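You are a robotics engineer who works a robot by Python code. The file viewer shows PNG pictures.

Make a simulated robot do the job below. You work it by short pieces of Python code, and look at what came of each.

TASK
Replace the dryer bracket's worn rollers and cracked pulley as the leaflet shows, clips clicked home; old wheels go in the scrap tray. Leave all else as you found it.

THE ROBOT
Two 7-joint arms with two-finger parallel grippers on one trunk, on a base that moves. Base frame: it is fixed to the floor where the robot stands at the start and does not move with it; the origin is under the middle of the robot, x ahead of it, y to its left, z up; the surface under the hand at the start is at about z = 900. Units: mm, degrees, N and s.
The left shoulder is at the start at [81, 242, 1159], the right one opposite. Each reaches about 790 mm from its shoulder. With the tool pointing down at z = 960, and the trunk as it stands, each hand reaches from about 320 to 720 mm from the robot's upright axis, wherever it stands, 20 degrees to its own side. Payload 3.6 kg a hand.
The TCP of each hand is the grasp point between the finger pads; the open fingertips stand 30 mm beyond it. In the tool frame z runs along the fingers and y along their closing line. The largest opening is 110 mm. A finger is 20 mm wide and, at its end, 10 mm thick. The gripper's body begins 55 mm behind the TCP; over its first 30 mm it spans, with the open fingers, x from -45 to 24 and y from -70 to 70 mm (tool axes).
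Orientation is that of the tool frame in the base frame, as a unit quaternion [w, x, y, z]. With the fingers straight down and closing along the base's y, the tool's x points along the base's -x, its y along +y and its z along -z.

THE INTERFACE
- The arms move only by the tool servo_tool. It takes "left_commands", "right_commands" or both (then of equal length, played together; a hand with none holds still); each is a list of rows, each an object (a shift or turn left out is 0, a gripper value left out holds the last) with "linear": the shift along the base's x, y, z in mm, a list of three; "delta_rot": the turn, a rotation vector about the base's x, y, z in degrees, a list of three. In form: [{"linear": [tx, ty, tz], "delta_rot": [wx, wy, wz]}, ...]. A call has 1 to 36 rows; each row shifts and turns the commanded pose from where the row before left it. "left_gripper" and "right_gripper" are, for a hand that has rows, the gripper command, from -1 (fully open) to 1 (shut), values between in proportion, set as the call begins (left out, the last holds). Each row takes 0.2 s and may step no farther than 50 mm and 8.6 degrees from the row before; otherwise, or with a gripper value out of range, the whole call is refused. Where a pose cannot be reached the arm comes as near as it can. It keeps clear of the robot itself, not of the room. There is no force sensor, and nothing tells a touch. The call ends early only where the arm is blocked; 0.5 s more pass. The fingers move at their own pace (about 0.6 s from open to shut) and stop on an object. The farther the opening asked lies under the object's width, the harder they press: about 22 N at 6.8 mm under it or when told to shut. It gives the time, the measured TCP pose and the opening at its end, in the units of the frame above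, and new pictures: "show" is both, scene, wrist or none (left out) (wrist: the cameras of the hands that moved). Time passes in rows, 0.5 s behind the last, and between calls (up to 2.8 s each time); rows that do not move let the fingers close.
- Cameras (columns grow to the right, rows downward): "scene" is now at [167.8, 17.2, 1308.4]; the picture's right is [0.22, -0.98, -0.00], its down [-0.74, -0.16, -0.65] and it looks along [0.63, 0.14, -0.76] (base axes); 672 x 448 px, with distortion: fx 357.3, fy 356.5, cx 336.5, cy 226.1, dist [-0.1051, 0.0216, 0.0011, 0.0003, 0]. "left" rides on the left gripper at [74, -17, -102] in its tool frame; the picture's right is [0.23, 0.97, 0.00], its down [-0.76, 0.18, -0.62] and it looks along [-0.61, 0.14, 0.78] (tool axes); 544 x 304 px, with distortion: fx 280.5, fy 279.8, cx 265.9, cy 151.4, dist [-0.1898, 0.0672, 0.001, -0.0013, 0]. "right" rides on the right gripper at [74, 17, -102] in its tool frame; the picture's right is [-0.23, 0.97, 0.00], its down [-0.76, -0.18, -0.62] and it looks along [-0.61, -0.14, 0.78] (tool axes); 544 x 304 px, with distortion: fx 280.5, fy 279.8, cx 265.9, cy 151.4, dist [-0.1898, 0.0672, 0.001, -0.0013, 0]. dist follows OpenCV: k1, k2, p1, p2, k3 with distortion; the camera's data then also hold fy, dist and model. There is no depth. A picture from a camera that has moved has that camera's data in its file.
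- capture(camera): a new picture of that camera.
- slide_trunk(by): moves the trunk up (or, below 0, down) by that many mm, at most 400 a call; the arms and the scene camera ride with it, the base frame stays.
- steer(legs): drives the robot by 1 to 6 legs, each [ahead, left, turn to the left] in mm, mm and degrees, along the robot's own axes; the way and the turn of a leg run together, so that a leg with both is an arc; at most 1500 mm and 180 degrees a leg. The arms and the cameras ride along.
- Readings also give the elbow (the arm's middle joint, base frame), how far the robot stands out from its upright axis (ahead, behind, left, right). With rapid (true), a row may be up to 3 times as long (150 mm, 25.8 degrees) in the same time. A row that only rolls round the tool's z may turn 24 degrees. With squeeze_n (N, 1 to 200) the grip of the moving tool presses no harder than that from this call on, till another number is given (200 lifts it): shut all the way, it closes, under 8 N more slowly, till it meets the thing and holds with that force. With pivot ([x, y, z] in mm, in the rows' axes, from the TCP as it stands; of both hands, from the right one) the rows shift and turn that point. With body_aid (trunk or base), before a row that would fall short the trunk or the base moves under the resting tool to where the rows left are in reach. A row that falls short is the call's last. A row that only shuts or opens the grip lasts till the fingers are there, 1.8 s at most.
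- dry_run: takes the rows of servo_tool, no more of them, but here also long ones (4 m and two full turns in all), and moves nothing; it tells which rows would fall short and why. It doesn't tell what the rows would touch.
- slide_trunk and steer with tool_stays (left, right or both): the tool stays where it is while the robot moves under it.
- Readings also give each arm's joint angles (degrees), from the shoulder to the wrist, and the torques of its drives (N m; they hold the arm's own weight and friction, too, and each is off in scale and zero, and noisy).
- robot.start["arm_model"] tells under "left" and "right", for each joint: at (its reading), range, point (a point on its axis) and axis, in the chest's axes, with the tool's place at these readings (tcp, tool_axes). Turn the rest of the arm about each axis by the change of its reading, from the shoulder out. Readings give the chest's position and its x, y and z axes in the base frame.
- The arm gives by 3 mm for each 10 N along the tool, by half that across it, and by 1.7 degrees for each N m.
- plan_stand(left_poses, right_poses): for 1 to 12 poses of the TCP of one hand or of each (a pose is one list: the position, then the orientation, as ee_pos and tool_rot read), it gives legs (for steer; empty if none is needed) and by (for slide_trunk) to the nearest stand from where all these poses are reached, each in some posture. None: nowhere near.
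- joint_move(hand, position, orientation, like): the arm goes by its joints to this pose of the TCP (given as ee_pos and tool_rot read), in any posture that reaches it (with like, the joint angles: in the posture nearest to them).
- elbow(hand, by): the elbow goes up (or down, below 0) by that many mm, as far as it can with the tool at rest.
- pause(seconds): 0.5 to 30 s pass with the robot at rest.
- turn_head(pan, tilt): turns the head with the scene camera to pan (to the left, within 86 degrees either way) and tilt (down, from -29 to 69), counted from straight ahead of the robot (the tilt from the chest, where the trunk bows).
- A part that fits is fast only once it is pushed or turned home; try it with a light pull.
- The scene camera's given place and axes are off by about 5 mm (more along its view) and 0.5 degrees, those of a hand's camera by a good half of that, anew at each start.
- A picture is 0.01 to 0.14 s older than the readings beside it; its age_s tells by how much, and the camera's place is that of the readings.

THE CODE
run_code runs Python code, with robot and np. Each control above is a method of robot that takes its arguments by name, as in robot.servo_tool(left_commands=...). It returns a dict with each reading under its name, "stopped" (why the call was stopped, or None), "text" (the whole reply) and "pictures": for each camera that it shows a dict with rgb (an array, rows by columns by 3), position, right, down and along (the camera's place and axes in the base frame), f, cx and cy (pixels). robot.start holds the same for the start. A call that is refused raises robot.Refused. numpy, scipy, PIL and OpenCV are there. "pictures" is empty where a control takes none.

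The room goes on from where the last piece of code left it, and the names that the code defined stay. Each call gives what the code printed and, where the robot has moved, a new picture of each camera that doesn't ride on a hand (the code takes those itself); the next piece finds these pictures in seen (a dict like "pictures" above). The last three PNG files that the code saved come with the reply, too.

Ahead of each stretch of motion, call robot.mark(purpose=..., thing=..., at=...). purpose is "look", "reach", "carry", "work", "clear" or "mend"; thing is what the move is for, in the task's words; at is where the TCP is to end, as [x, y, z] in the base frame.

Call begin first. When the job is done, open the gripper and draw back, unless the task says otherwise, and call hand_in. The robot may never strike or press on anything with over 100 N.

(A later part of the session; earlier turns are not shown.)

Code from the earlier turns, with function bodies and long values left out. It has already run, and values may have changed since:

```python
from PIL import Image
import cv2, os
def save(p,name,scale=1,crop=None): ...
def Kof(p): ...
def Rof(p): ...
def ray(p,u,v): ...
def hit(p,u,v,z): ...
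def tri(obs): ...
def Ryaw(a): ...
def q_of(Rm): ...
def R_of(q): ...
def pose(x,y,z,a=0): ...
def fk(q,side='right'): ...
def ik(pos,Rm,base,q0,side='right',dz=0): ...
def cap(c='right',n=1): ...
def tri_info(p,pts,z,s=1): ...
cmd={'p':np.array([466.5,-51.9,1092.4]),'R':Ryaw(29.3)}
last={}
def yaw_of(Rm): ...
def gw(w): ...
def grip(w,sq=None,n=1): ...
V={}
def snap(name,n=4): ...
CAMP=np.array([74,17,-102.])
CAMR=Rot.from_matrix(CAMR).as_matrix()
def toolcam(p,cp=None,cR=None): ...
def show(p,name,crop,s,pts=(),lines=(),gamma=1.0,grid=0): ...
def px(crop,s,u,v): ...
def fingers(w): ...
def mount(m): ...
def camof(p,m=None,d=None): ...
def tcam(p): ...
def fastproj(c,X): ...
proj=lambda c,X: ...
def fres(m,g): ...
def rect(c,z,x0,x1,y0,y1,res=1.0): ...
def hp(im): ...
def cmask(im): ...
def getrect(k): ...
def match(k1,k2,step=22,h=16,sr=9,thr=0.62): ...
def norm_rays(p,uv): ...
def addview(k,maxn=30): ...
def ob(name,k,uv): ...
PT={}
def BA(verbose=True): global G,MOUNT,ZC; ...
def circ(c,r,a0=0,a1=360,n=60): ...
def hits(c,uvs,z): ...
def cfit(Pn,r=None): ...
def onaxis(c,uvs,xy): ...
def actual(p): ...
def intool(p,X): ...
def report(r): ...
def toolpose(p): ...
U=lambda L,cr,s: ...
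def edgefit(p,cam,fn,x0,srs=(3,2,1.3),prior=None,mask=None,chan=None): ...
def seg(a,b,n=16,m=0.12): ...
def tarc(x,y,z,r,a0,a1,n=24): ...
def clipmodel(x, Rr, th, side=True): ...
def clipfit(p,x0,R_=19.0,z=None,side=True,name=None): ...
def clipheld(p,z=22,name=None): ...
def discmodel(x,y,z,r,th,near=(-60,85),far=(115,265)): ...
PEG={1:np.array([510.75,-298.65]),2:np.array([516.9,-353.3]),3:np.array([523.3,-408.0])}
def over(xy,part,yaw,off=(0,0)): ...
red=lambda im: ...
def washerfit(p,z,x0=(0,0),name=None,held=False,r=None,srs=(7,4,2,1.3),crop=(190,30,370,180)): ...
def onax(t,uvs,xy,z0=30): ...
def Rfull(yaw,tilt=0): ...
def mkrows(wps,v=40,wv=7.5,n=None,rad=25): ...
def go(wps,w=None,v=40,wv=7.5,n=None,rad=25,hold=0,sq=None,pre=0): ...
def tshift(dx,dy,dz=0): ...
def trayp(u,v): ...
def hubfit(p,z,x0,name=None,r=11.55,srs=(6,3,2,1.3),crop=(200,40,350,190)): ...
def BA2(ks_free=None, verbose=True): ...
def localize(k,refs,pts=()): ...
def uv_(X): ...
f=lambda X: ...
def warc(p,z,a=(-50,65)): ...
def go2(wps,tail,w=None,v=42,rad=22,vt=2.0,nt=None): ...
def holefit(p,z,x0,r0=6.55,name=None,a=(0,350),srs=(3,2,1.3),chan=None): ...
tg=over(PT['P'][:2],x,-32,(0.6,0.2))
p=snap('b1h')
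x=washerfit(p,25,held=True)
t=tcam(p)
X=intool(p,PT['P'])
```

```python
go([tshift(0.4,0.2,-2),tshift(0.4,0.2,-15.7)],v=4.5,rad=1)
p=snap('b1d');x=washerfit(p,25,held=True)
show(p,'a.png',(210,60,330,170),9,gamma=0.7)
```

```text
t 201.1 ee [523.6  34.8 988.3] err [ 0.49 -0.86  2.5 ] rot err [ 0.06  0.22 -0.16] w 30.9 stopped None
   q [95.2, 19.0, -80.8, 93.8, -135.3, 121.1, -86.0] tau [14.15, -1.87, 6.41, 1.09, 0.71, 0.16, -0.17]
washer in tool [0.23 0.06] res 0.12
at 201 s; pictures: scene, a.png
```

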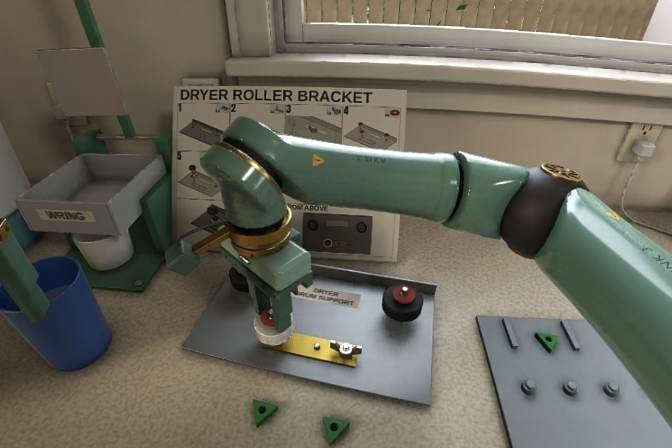

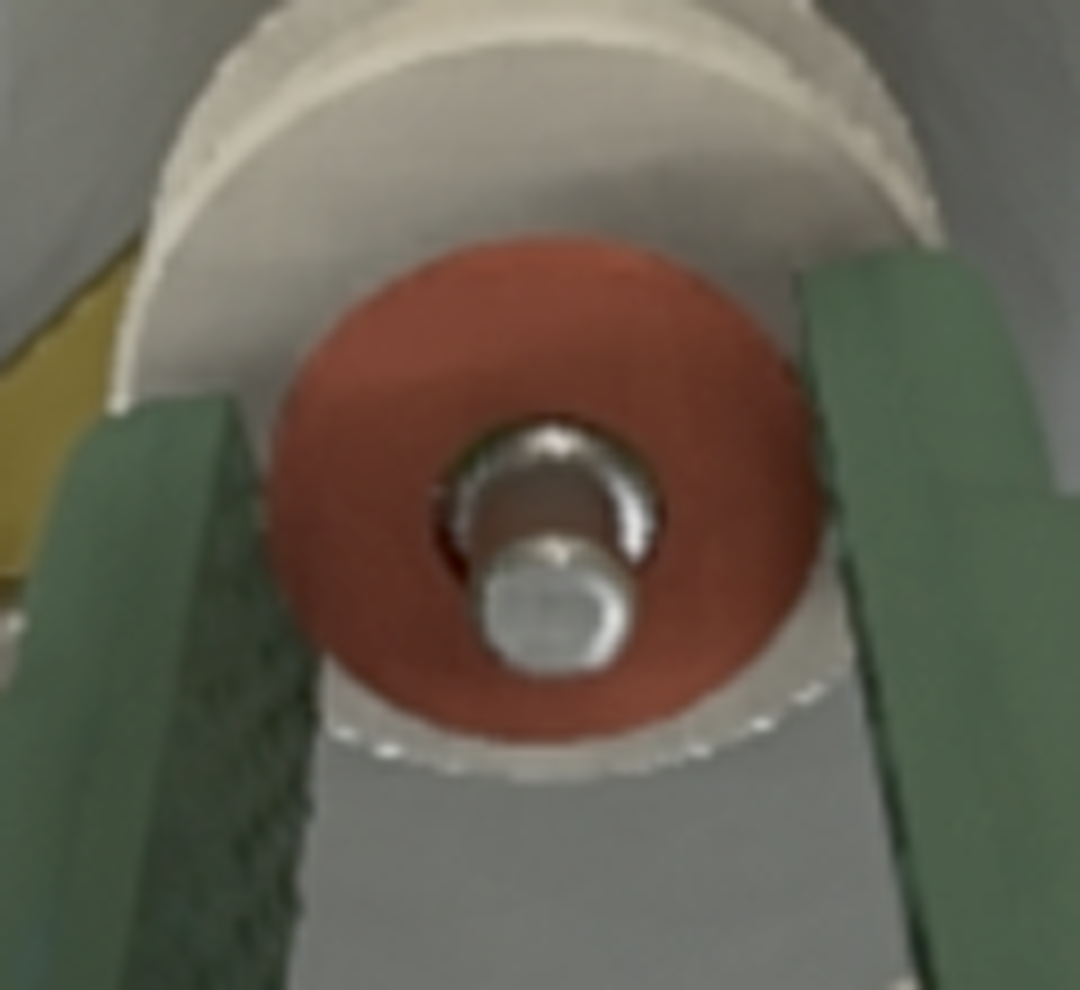

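```python
robot.mark(purpose="clear",thing="pulley's upper washer",at=[523,35,1015])
grip(44)
p=snap('b1o')
Image.fromarray(np.hstack([cv2.resize(V[k]['rgb'][70:160,225:320],None,fx=7,fy=7,interpolation=cv2.INTER_CUBIC) for k in ('b1o','w1')])).save('b.png')
x=clipfit(V['pl3o'],[0.3,-4.6,22.5,0],z=22.5)
a,Ra=actual(V['pl3o']);cl=a+Ra@np.array([x[0],x[1],22.5]);print('clip at',cl)
tg=over(cl[:2],(0,-4.6),-32,(0.3,0))
robot.mark(purpose="reach",thing="left roller's clip",at=[*tg,933])
go2([tshift(0,0,32),(*tg,1005,-32),(*tg,939,-32)],[(*tg,932.5,-32)],nt=3,v=30,rad=20)
p=snap('c3');x=clipfit(p,[0,-4.6,23,0],z=23,name='a.png')
```

```text
t 201.7 ee [521.6  34.9 986.6] err [-1.51 -0.76  0.8 ] rot err [-0.05  0.25 -0.16] w 44.1 stopped None
   q [95.1, 19.0, -80.8, 93.9, -135.3, 121.1, -86.0] tau [15.24, -1.72, 7.17, 0.51, 0.3, 0.07, -0.15]
R 18.36
clip in tool [ 0.49 -4.63 22.5  -0.21] res 0.11
clip at [422.65  21.41 910.06]
t 204.4 ee [423.8  25.  933.2] err [-1.59 -0.31  0.7 ] rot err [-0.05  0.25 -0.16] w 44.1 stopped None
   q [86.4, 15.5, -82.3, 109.4, -142.5, 121.1, -68.0] tau [13.18, -1.38, 6.99, 1.69, 0.21, 0.04, -0.1]
R 18.44
clip in tool [-1.2  -3.51 23.    0.04] res 0.09
at 204 s; pictures: scene, b.png, a.png
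```

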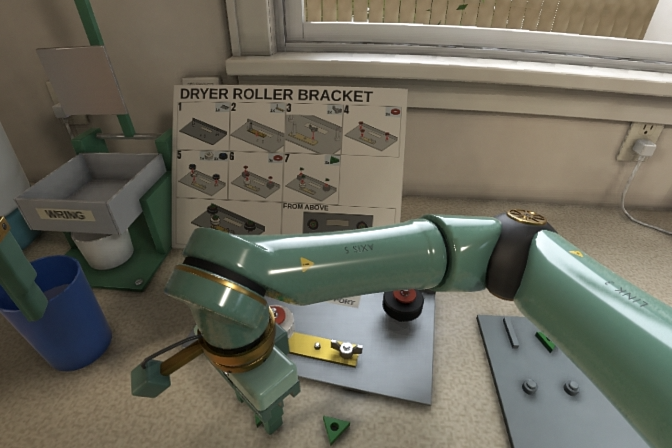

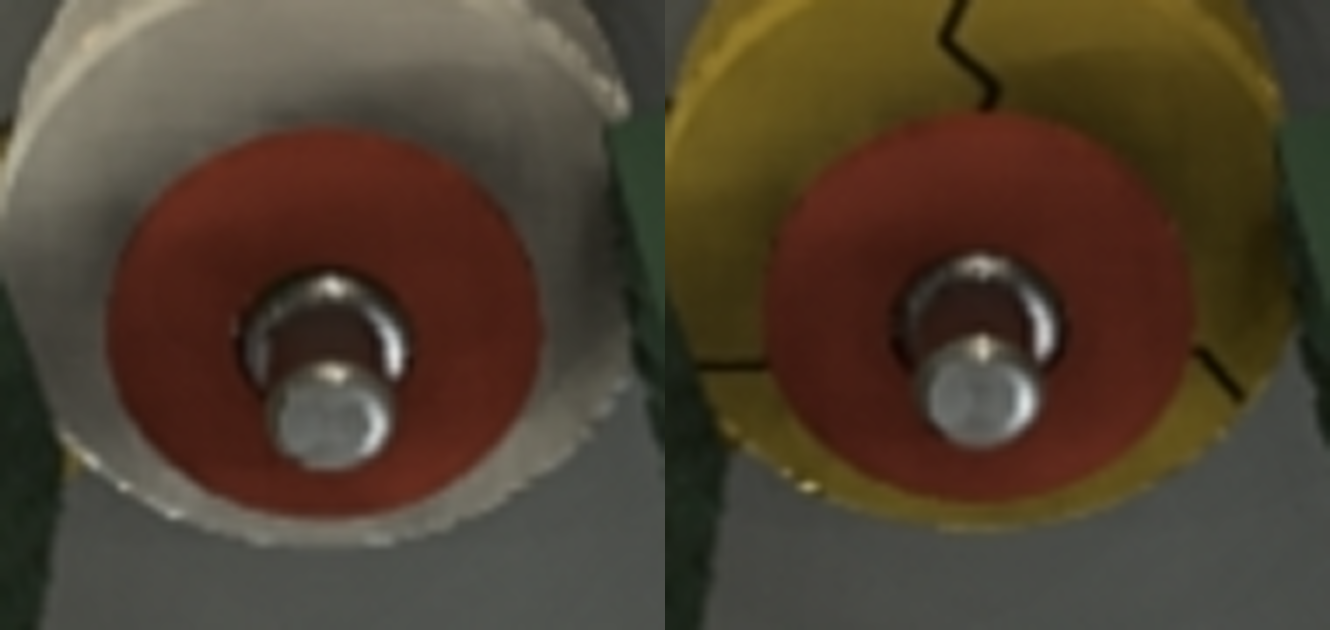

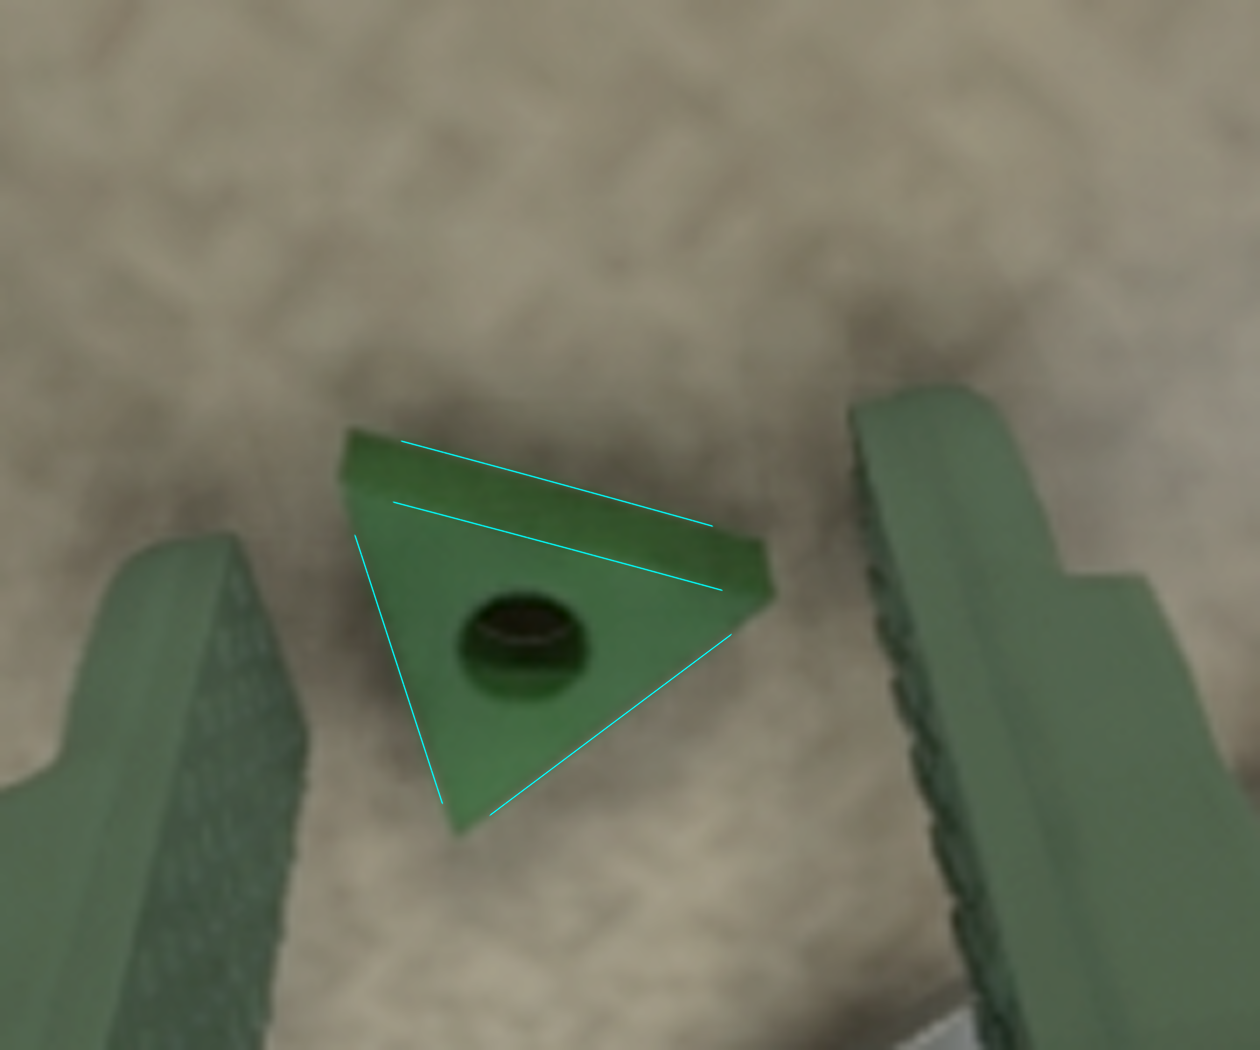

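```python
def cliphole(p,z,x0=(0,-4.6)):
    t=tcam(p);x,e,ls,E=edgefit(p,t,lambda x:[tarc(x[0],x[1],z,x[2],0,350,40)],[*x0,4.9],srs=(4,2,1.3),prior=lambda x:[(x[2]-4.9)*3],chan=lambda im:np.log(im+8)*40);print('clip hole',x,round(e,2));return x
for k in ['u1','u2','u3','pl3']: cliphole(V[k],22.5)
grip(0)
p=snap('c3c');x=cliphole(p,22.7,(-1,-4.6));clipheld(p,22.7)
assert 25<last['right_gripper_width']<29.5
tg=over(PT['L'][:2],x,-32,(0.3,0.0))
robot.mark(purpose="carry",thing="left roller's clip",at=[*tg,990])
go2([tshift(0,0,75),(490,62,1028,-32),(*tg,1026,-32),(*tg,1006,-32)],[(*tg,1001.5,-32)],nt=5,v=36,rad=22)
p=snap('c3h',8);x=cliphole(p,22.7,x[:2]);t=tcam(p)
localize('c3h',['h3','w3','h1','R1']);X=intool(p,PT['L']);print(X)
show(p,'a.png',(220,60,320,160),10,lines=[proj(t,circ((x[0],x[1],X[2]),4.4)),proj(t,circ((x[0],x[1],X[2]+13.3),15.9,-50,80))],gamma=0.5)
show(p,'b.png',(240,100,285,145),20,gamma=0.45)
```

```text
clip hole [-0.9  -4.32  4.83] 0.11
clip hole [-0.32 -4.39  4.61] 0.11
clip hole [ 0.42 -4.4   4.68] 0.09
clip hole [ 0.29 -4.44  4.7 ] 0.1
t 205.0 ee [424.3  25.3 933.2] err [-1.09 -0.01  0.7 ] rot err [-0.05  0.25 -0.16] w 27.5 stopped None
   q [86.4, 15.5, -82.3, 109.2, -142.4, 121.1, -68.1] tau [13.59, -2.25, 6.81, 1.32, 0.22, 0.02, -0.17]
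clip hole [-0.85 -4.34  4.65] 0.12
held clip [-1.01 -4.93 -0.06] res 0.09
t 208.7 ee [ 611.5  111.2 1002.2] err [-0.42 -1.8   0.7 ] rot err [-0.05  0.25 -0.16] w 27.5 stopped None
   q [101.4, 1.2, -85.1, 49.4, -130.7, 116.4, -109.4] tau [17.8, -1.26, 5.08, 0.47, 0.36, 0.01, -0.15]
clip hole [-0.79 -4.31  4.65] 0.1
localized with 39 patches, d [-0.43 -0.21 -0.06  0.05  0.   -0.07] actual-cmd [-0.88 -0.49  0.12]
[-1.25 -3.55 34.6 ]
at 209 s; pictures: scene, a.png, b.png
```

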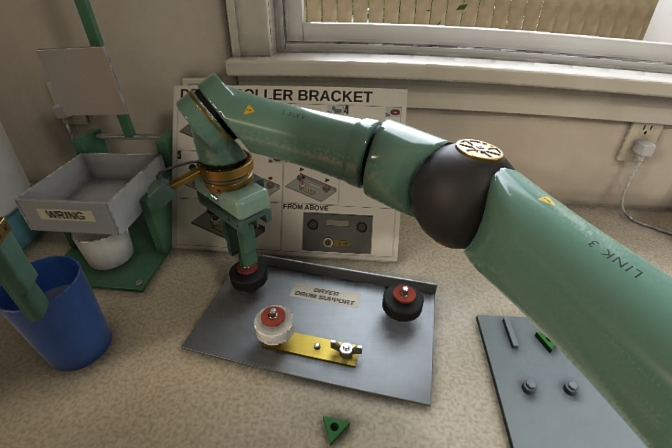

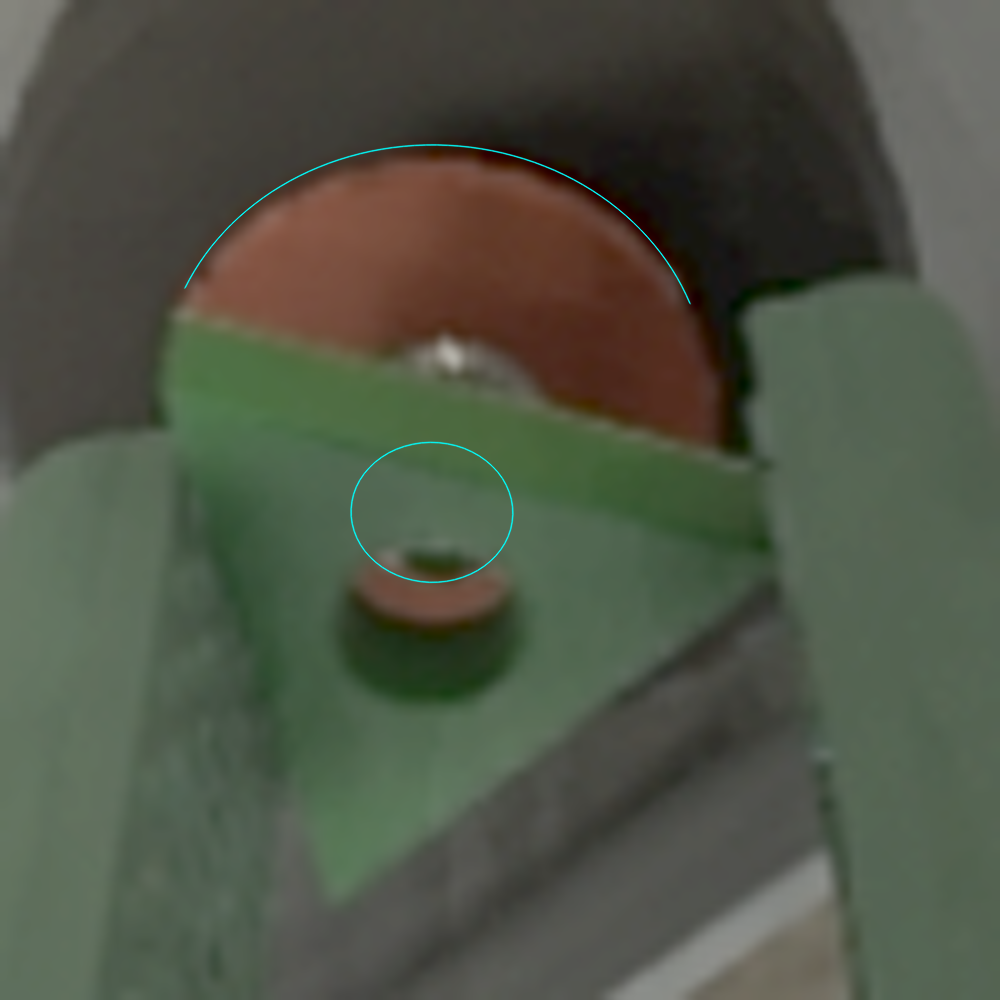

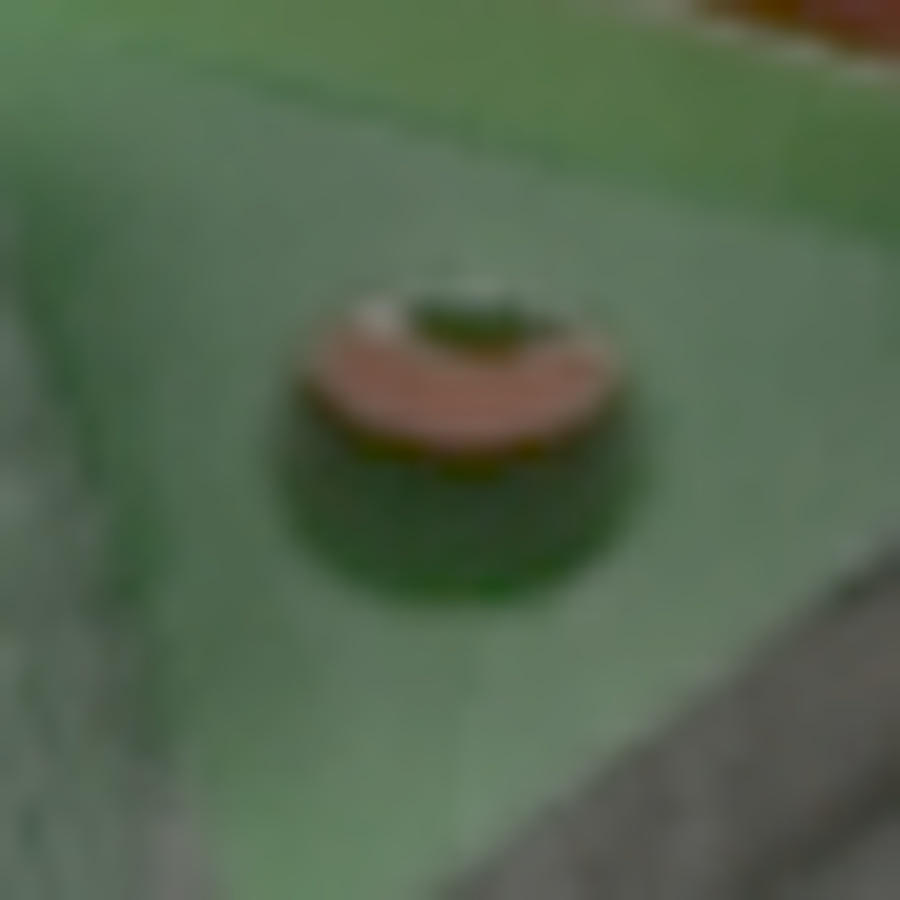

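```python
robot.mark(purpose="work",thing="left roller's clip",at=[612,113,990])
go([tshift(-0.2,0.4,-1.2),tshift(-0.2,0.4,-7)],v=2,rad=0.5)
p=snap('c3i',8);x=cliphole(p,22.7,x[:2]);print(np.array(p['position'])-Rof(p)@CAMR.T@CAMP)
show(p,'a.png',(220,60,320,160),10,gamma=0.5)
```

```text
t 210.0 ee [612.9 112.  995.7] err [ 0.6  -1.23  1.2 ] rot err [-0.02  0.36 -0.16] w 27.5 stopped None
   q [100.6, 1.4, -85.1, 49.7, -130.8, 115.6, -109.0] tau [17.51, 0.23, 4.87, 0.6, 0.02, 0.07, -0.08]
clip hole [-0.51 -4.27  4.8 ] 0.13
[612.47 112.44 994.37]
at 210 s; pictures: scene, a.png
```

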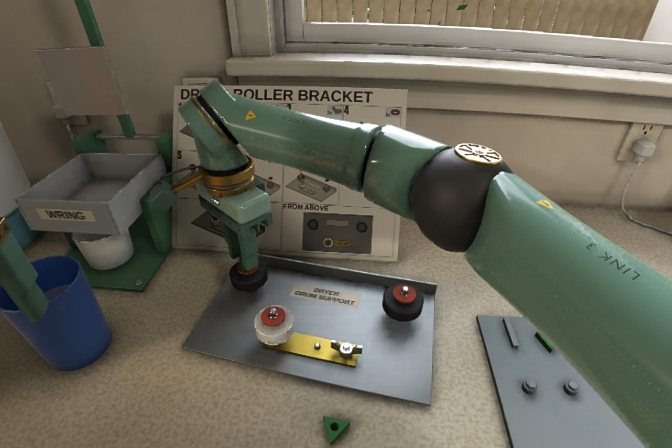

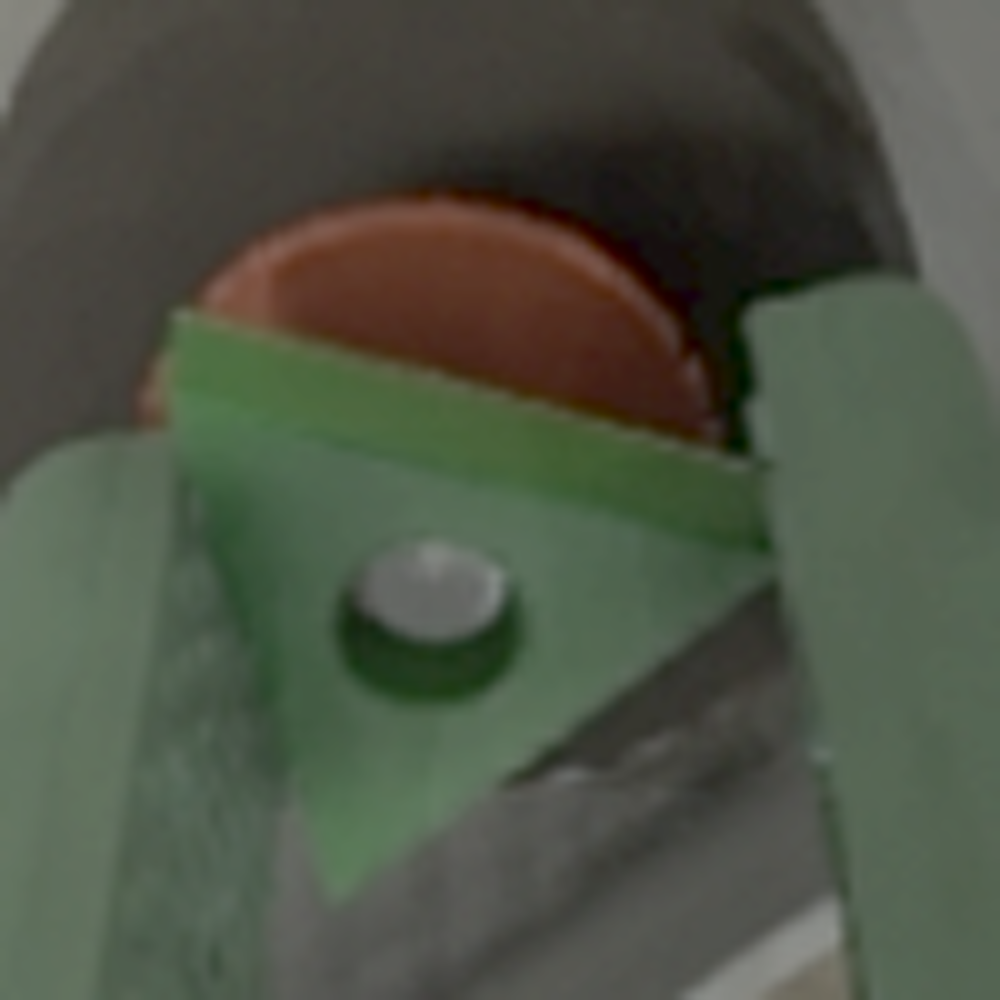

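```python
go([(*cmd['p'][:2],984.5,-32)],v=2.5)
p=snap('c3p',8);print(np.array(p['position'])-Rof(p)@CAMR.T@CAMP)
def pair(ks,name='a.png',crop=(225,70,320,160),s=7,g=0.55):
    Image.fromarray(np.hstack([cv2.resize((255*(V[k]['rgb'][crop[1]:crop[3],crop[0]:crop[2]]/255.)**g).astype(np.uint8),None,fx=s,fy=s,interpolation=cv2.INTER_CUBIC) for k in ks])).save(name)
pair(['c3p','g3c'],s=8);clipheld(p,22.7)
```

```text
t 211.7 ee [612.  113.6 991.7] err [-0.3   0.37  7.2 ] rot err [ 0.14  0.08 -0.16] w 27.5 stopped None
   q [100.3, 1.3, -85.2, 49.5, -130.8, 115.0, -108.7] tau [10.37, -0.96, 1.61, 0.44, 0.28, 0.18, -0.14]
[611.35 111.89 991.33]
held clip [-0.96 -4.38 -0.01] res 0.2
at 212 s; pictures: scene, a.png
```

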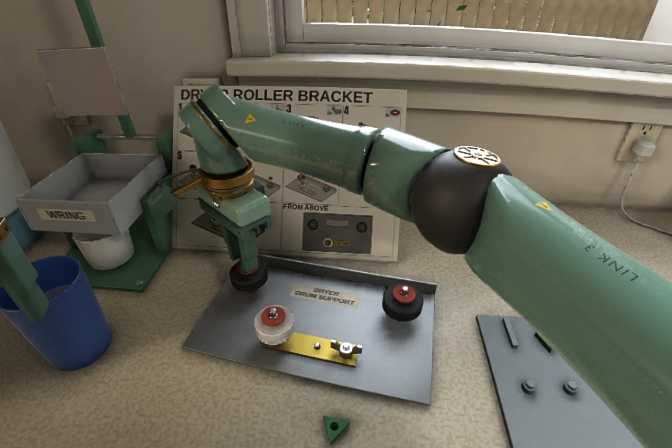

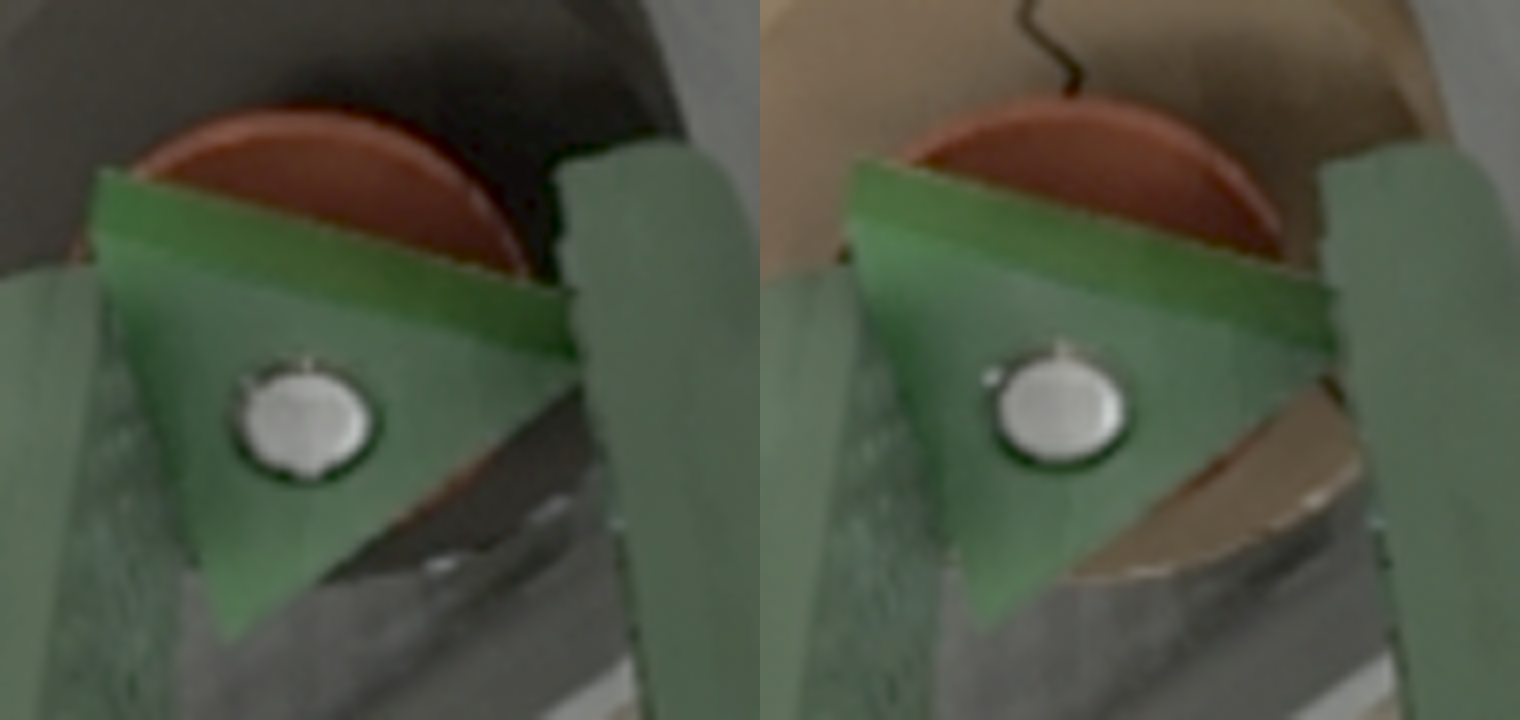

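```python
def pinrel(p,z=22.7):
    # pin face centre against the clip's outline, in tool mm
    t=tcam(p);xc,e,ls,E=edgefit(p,t,lambda x:clipmodel([x[0],x[1],z,x[2]],18.7,9.5,False)[:2],[-0.5,-4.5,0],srs=(4,3,2,1.3),prior=lambda x:[x[2]*3])
    u,v=proj(t,[xc[0],xc[1],z])[0];im=p['rgb'].astype(float);yy,xx=np.mgrid[:304,:544]
    m=(np.hypot(xx-u,yy-v)<11);w=np.minimum(im[...,0],im[...,2]);hi=np.percentile(w[m],80);w=np.clip((w-0.55*hi)/(0.3*hi),0,1)*m
    c=hit(t,(w*xx).sum()/w.sum(),(w*yy).sum()/w.sum(),z);print('clip',xc,'pin-clip',c[:2]-xc[:2],'area',round(w.sum()))
go([(*cmd['p'][:2],993.0,-32)],v=3,hold=1)
p=snap('c3t',8);print(np.array(p['position'])-Rof(p)@CAMR.T@CAMP)
pair(['c3p','c3t'],s=8)
for k in ['g1c','g2c','g3c','c3i','c3p','c3t']: pinrel(V[k])
```

```text
t 212.7 ee [612.1 113.5 991.7] err [-0.2   0.27 -1.3 ] rot err [ 0.14  0.08 -0.16] w 27.5 stopped None
   q [100.4, 1.8, -85.2, 50.6, -130.7, 115.1, -108.1] tau [18.93, 0.41, 4.93, 0.17, 0.19, 0.73, -0.21]
[611.38 111.88 991.34]
clip [-1.43 -4.67  0.06] pin-clip [0.63 0.18] area 155
clip [-0.45 -4.44  0.01] pin-clip [0.09 0.45] area 144
clip [-0.08 -4.63 -0.02] pin-clip [0.55 0.58] area 138
clip [-1.13 -4.57 -0.03] pin-clip [1.45 1.07] area 158
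clip [-1.08 -4.4  -0.01] pin-clip [0.39 0.42] area 134
clip [-1.06 -4.4  -0.  ] pin-clip [0.42 0.42] area 134
at 213 s; pictures: scene, a.png
```

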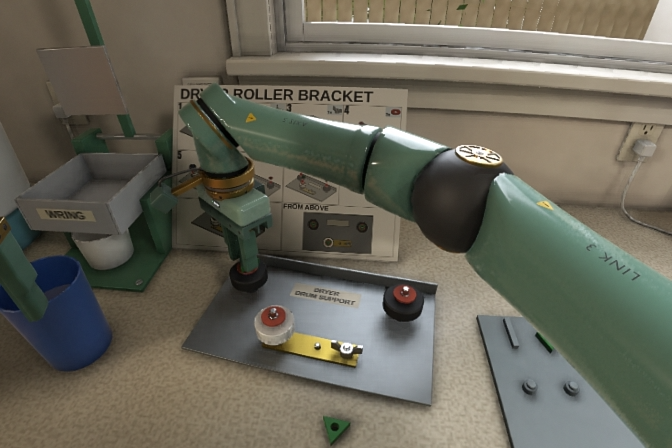

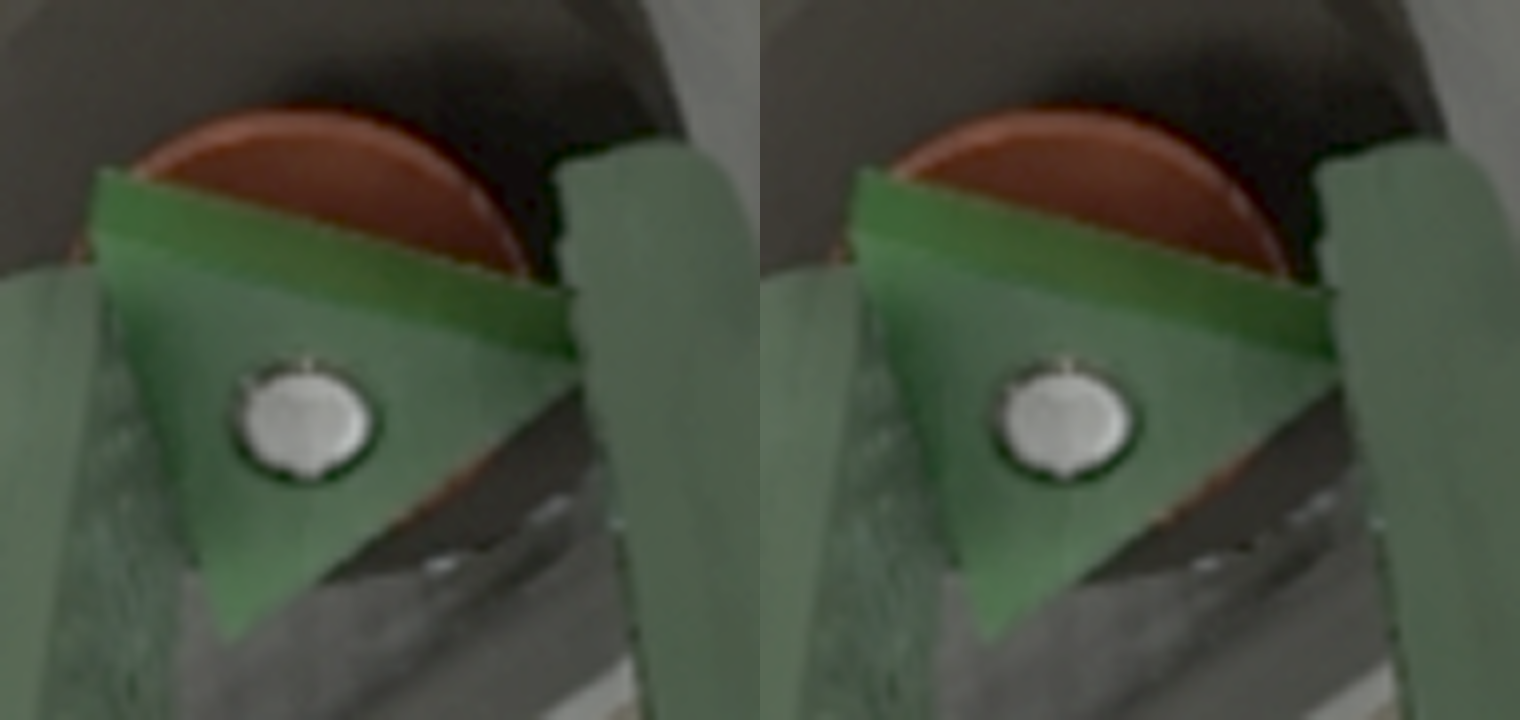

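```python
go([tshift(0,0,1.7)],n=1,hold=1)
p=snap('c3t2',8);print(np.array(p['position'])-Rof(p)@CAMR.T@CAMP)
pair(['c3p','c3t2'],s=8);pinrel(p)
```

```text
t 213.2 ee [612.1 113.6 991.7] err [-0.2   0.37 -3.  ] rot err [ 0.03  0.11 -0.16] w 27.5 stopped None
   q [100.4, 1.4, -85.3, 49.9, -130.6, 115.2, -108.5] tau [20.88, 0.8, 6.18, 0.04, -0.09, 0.18, -0.21]
[611.87 112.88 991.4 ]
clip [-1.06 -4.38 -0.  ] pin-clip [0.42 0.37] area 135
at 213 s; pictures: scene, a.png
```

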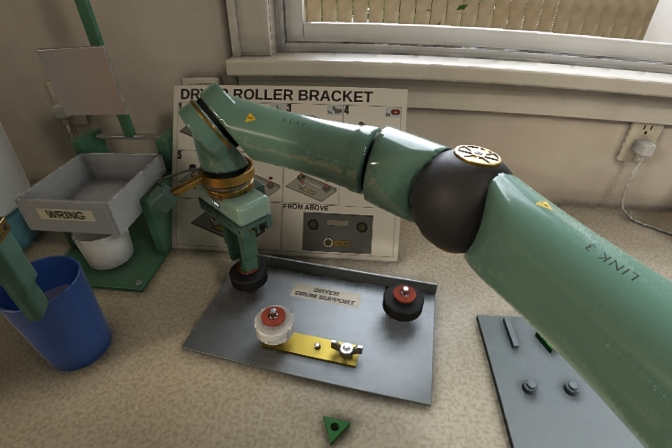

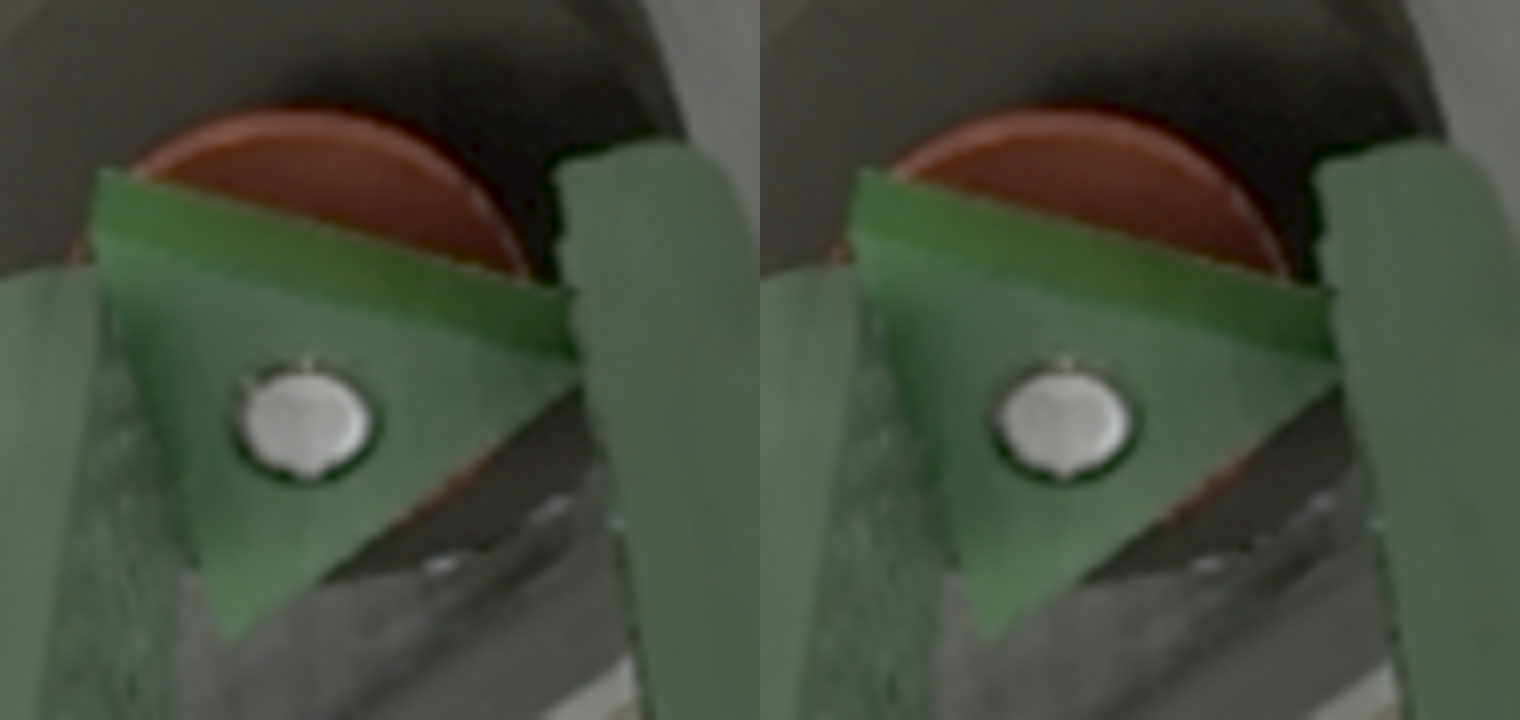

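```python
robot.mark(purpose="clear",thing="left roller's clip",at=[612,113,1020])
grip(44)
p=snap('c3o');pinrel(p,25)
x=clipfit(V['pl2o'],[-0.3,-4.6,22.5,0],z=22.5)
a,Ra=actual(V['pl2o']);cl=a+Ra@np.array([x[0],x[1],22.5]);print('clip at',cl)
tg=over(cl[:2],(0,-4.6),-32,(0.8,0.5))
robot.mark(purpose="reach",thing="right roller's clip",at=[*tg,933])
go2([tshift(0,0,28),(480,-10,1020,-32),(*tg,985,-32),(*tg,939,-32)],[(*tg,932,-32)],nt=3,v=36,rad=20)
p=snap('c2');x=clipfit(p,[0,-4.6,23,0],z=23,name='a.png')
```

```text
t 213.9 ee [612.5 111.7 994.7] err [ 0.2  -1.53  0.  ] rot err [ 0.06  0.22 -0.16] w 44.4 stopped None
   q [100.8, 1.5, -85.3, 49.9, -130.4, 115.5, -108.7] tau [17.88, -1.16, 5.12, 0.22, 0.29, 0.16, -0.19]
clip [ 0.65 -3.48  0.03] pin-clip [0.31 0.47] area 134
R 18.7
clip in tool [-0.78 -5.06 22.5  -0.28] res 0.1
clip at [421.3  -66.8  908.55]
t 217.3 ee [423.6 -63.5 932.8] err [-0.94 -1.1   0.8 ] rot err [ 0.06  0.22 -0.16] w 44.4 stopped None
   q [83.5, 30.3, -81.0, 127.6, -143.1, 122.5, -65.6] tau [11.39, -0.55, 6.02, 1.63, 0.23, 0.08, -0.11]
R 18.57
clip in tool [-0.01 -3.8  23.    0.06] res 0.1
at 217 s; pictures: scene, a.png
```

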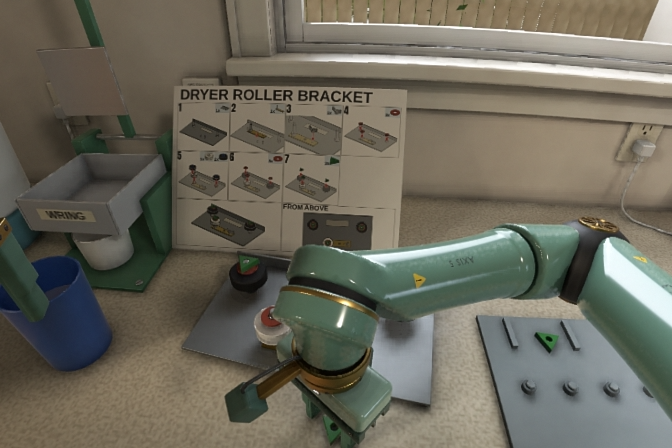

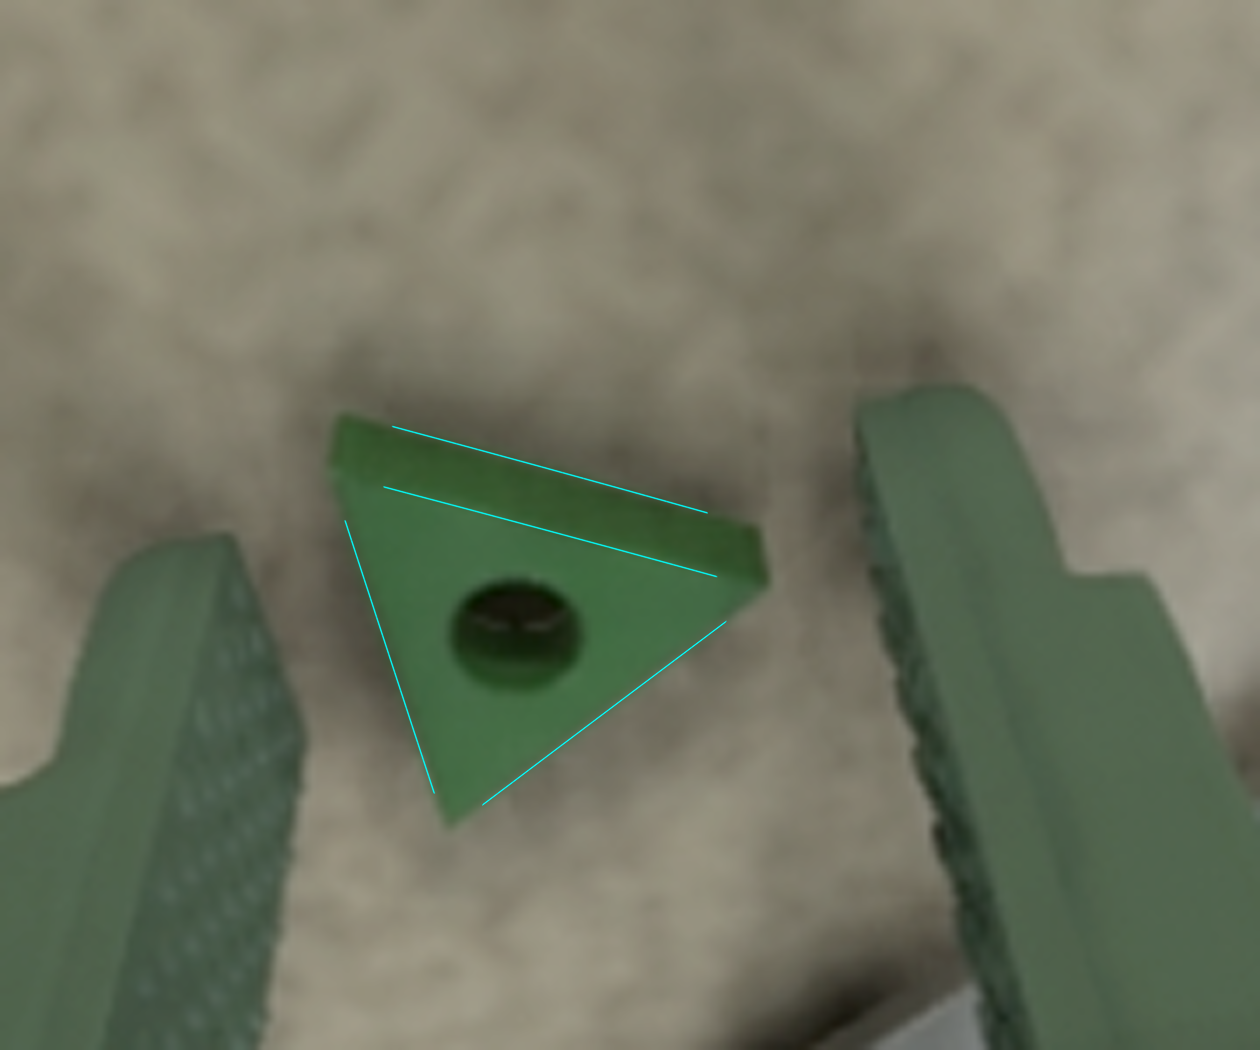

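```python
grip(0)
p=snap('c2c');x=cliphole(p,23.3,(0,-4.4))
assert 25<last['right_gripper_width']<29.5
tg=over(PT['R'][:2],x,-32,(0.9,0.3))
robot.mark(purpose="carry",thing="right roller's clip",at=[*tg,990])
go2([tshift(0,0,60),(540,-108,1026,-32),(*tg,1026,-32),(*tg,1006.5,-32)],[(*tg,1001.8,-32)],nt=5,v=36,rad=22)
p=snap('c2h',8);x=cliphole(p,23.3,x[:2]);t=tcam(p)
localize('c2h',['h2','g2','o1u','w2']);X=intool(p,PT['R']);print(X)
show(p,'a.png',(220,60,320,160),10,lines=[proj(t,circ((x[0],x[1],X[2]),4.2)),proj(t,circ((x[0],x[1],X[2]+9.8),5.9,-50,80))],gamma=0.5)
show(p,'b.png',(240,100,285,145),20,gamma=0.45)
```

```text
t 218.3 ee [424.8 -62.5 932.7] err [ 0.26 -0.1   0.7 ] rot err [-0.05  0.25 -0.16] w 27.7 stopped None
   q [83.5, 30.2, -81.1, 127.5, -143.0, 122.4, -65.7] tau [11.72, -1.13, 6.14, 1.59, 0.26, 0.09, -0.11]
clip hole [-0.41 -4.64  4.79] 0.09
t 221.8 ee [ 601.9 -128.2 1001.8] err [-2.26 -1.84  0.  ] rot err [ 0.    0.   -0.16] w 27.7 stopped None
   q [97.2, 49.0, -80.5, 107.6, -130.7, 120.7, -101.6] tau [12.94, -0.69, 7.24, 0.61, 0.19, 0.01, -0.07]
clip hole [-0.22 -4.58  4.76] 0.1
localized with 115 patches, d [ 0.03 -0.27  0.13 -0.02 -0.   -0.06] actual-cmd [-1.19 -0.96  0.23]
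[-0.33 -3.92 35.04]
at 222 s; pictures: scene, a.png, b.png
```

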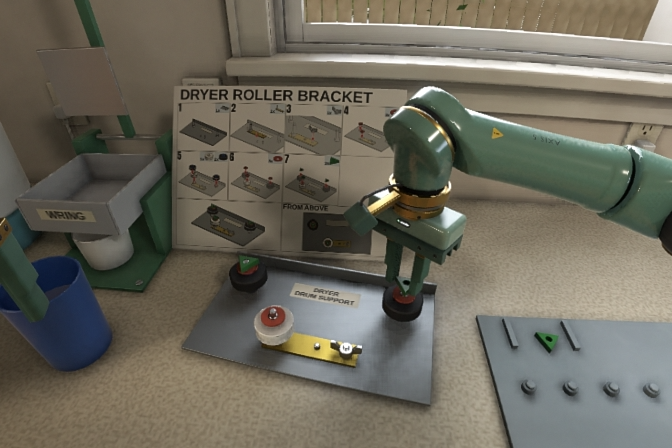

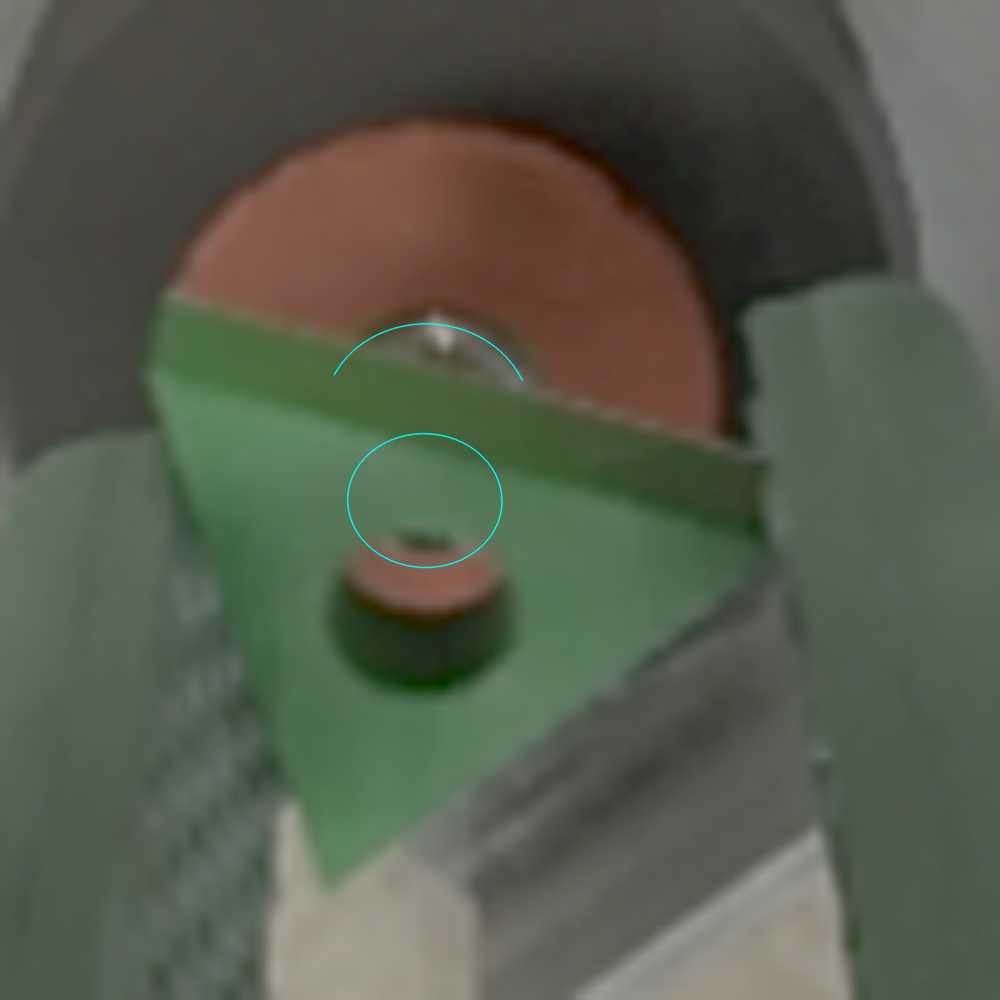

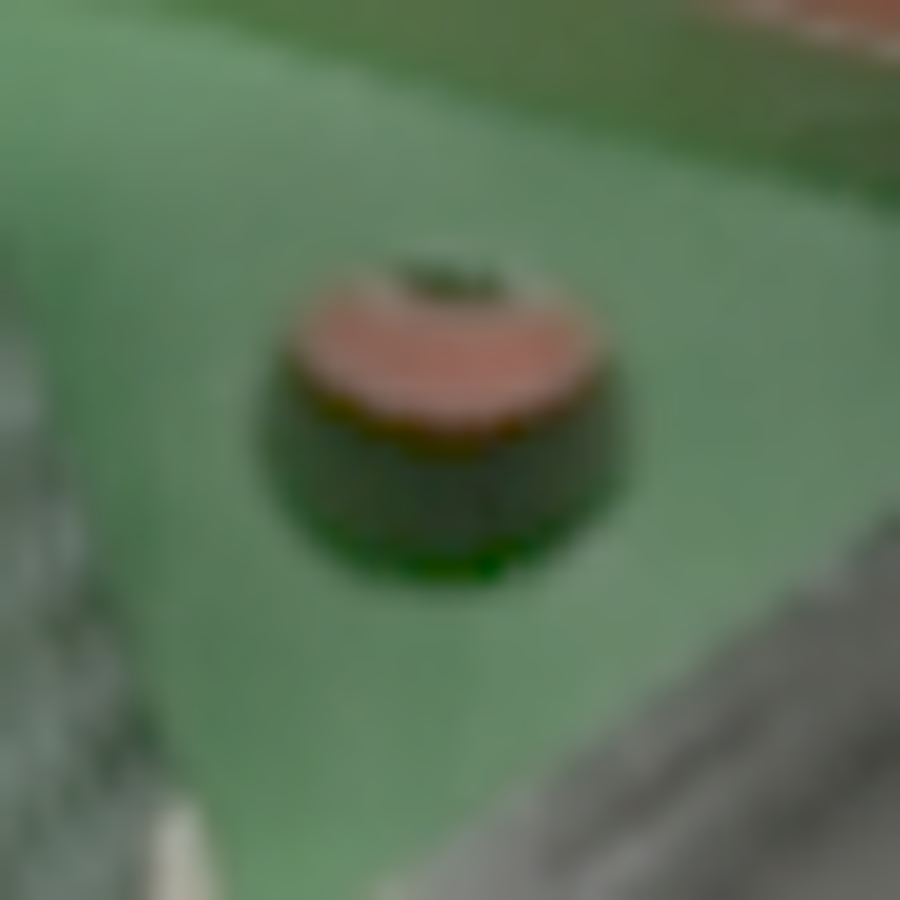

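```python
robot.mark(purpose="work",thing="right roller's clip",at=[603,-127,990])
go([tshift(0.2,0.3,-1.2),tshift(0.2,0.3,-7.3)],v=2,rad=0.5)
p=snap('c2i',8);print(np.array(p['position'])-Rof(p)@CAMR.T@CAMP)
pair(['c2i','c3i'],s=8);pinrel(p,23.3)
```

```text
t 223.0 ee [ 602.8 -126.7  995.3] err [-1.35 -0.7   0.8 ] rot err [ 0.    0.   -0.16] w 27.7 stopped None
   q [95.0, 48.8, -79.3, 107.4, -132.2, 120.9, -101.9] tau [12.88, -0.38, 7.14, 0.51, 0.37, -0.06, -0.11]
[ 603.1  -127.14  993.87]
clip [-0.41 -4.16  0.03] pin-clip [0.91 0.75] area 211
at 223 s; pictures: scene, a.png
```

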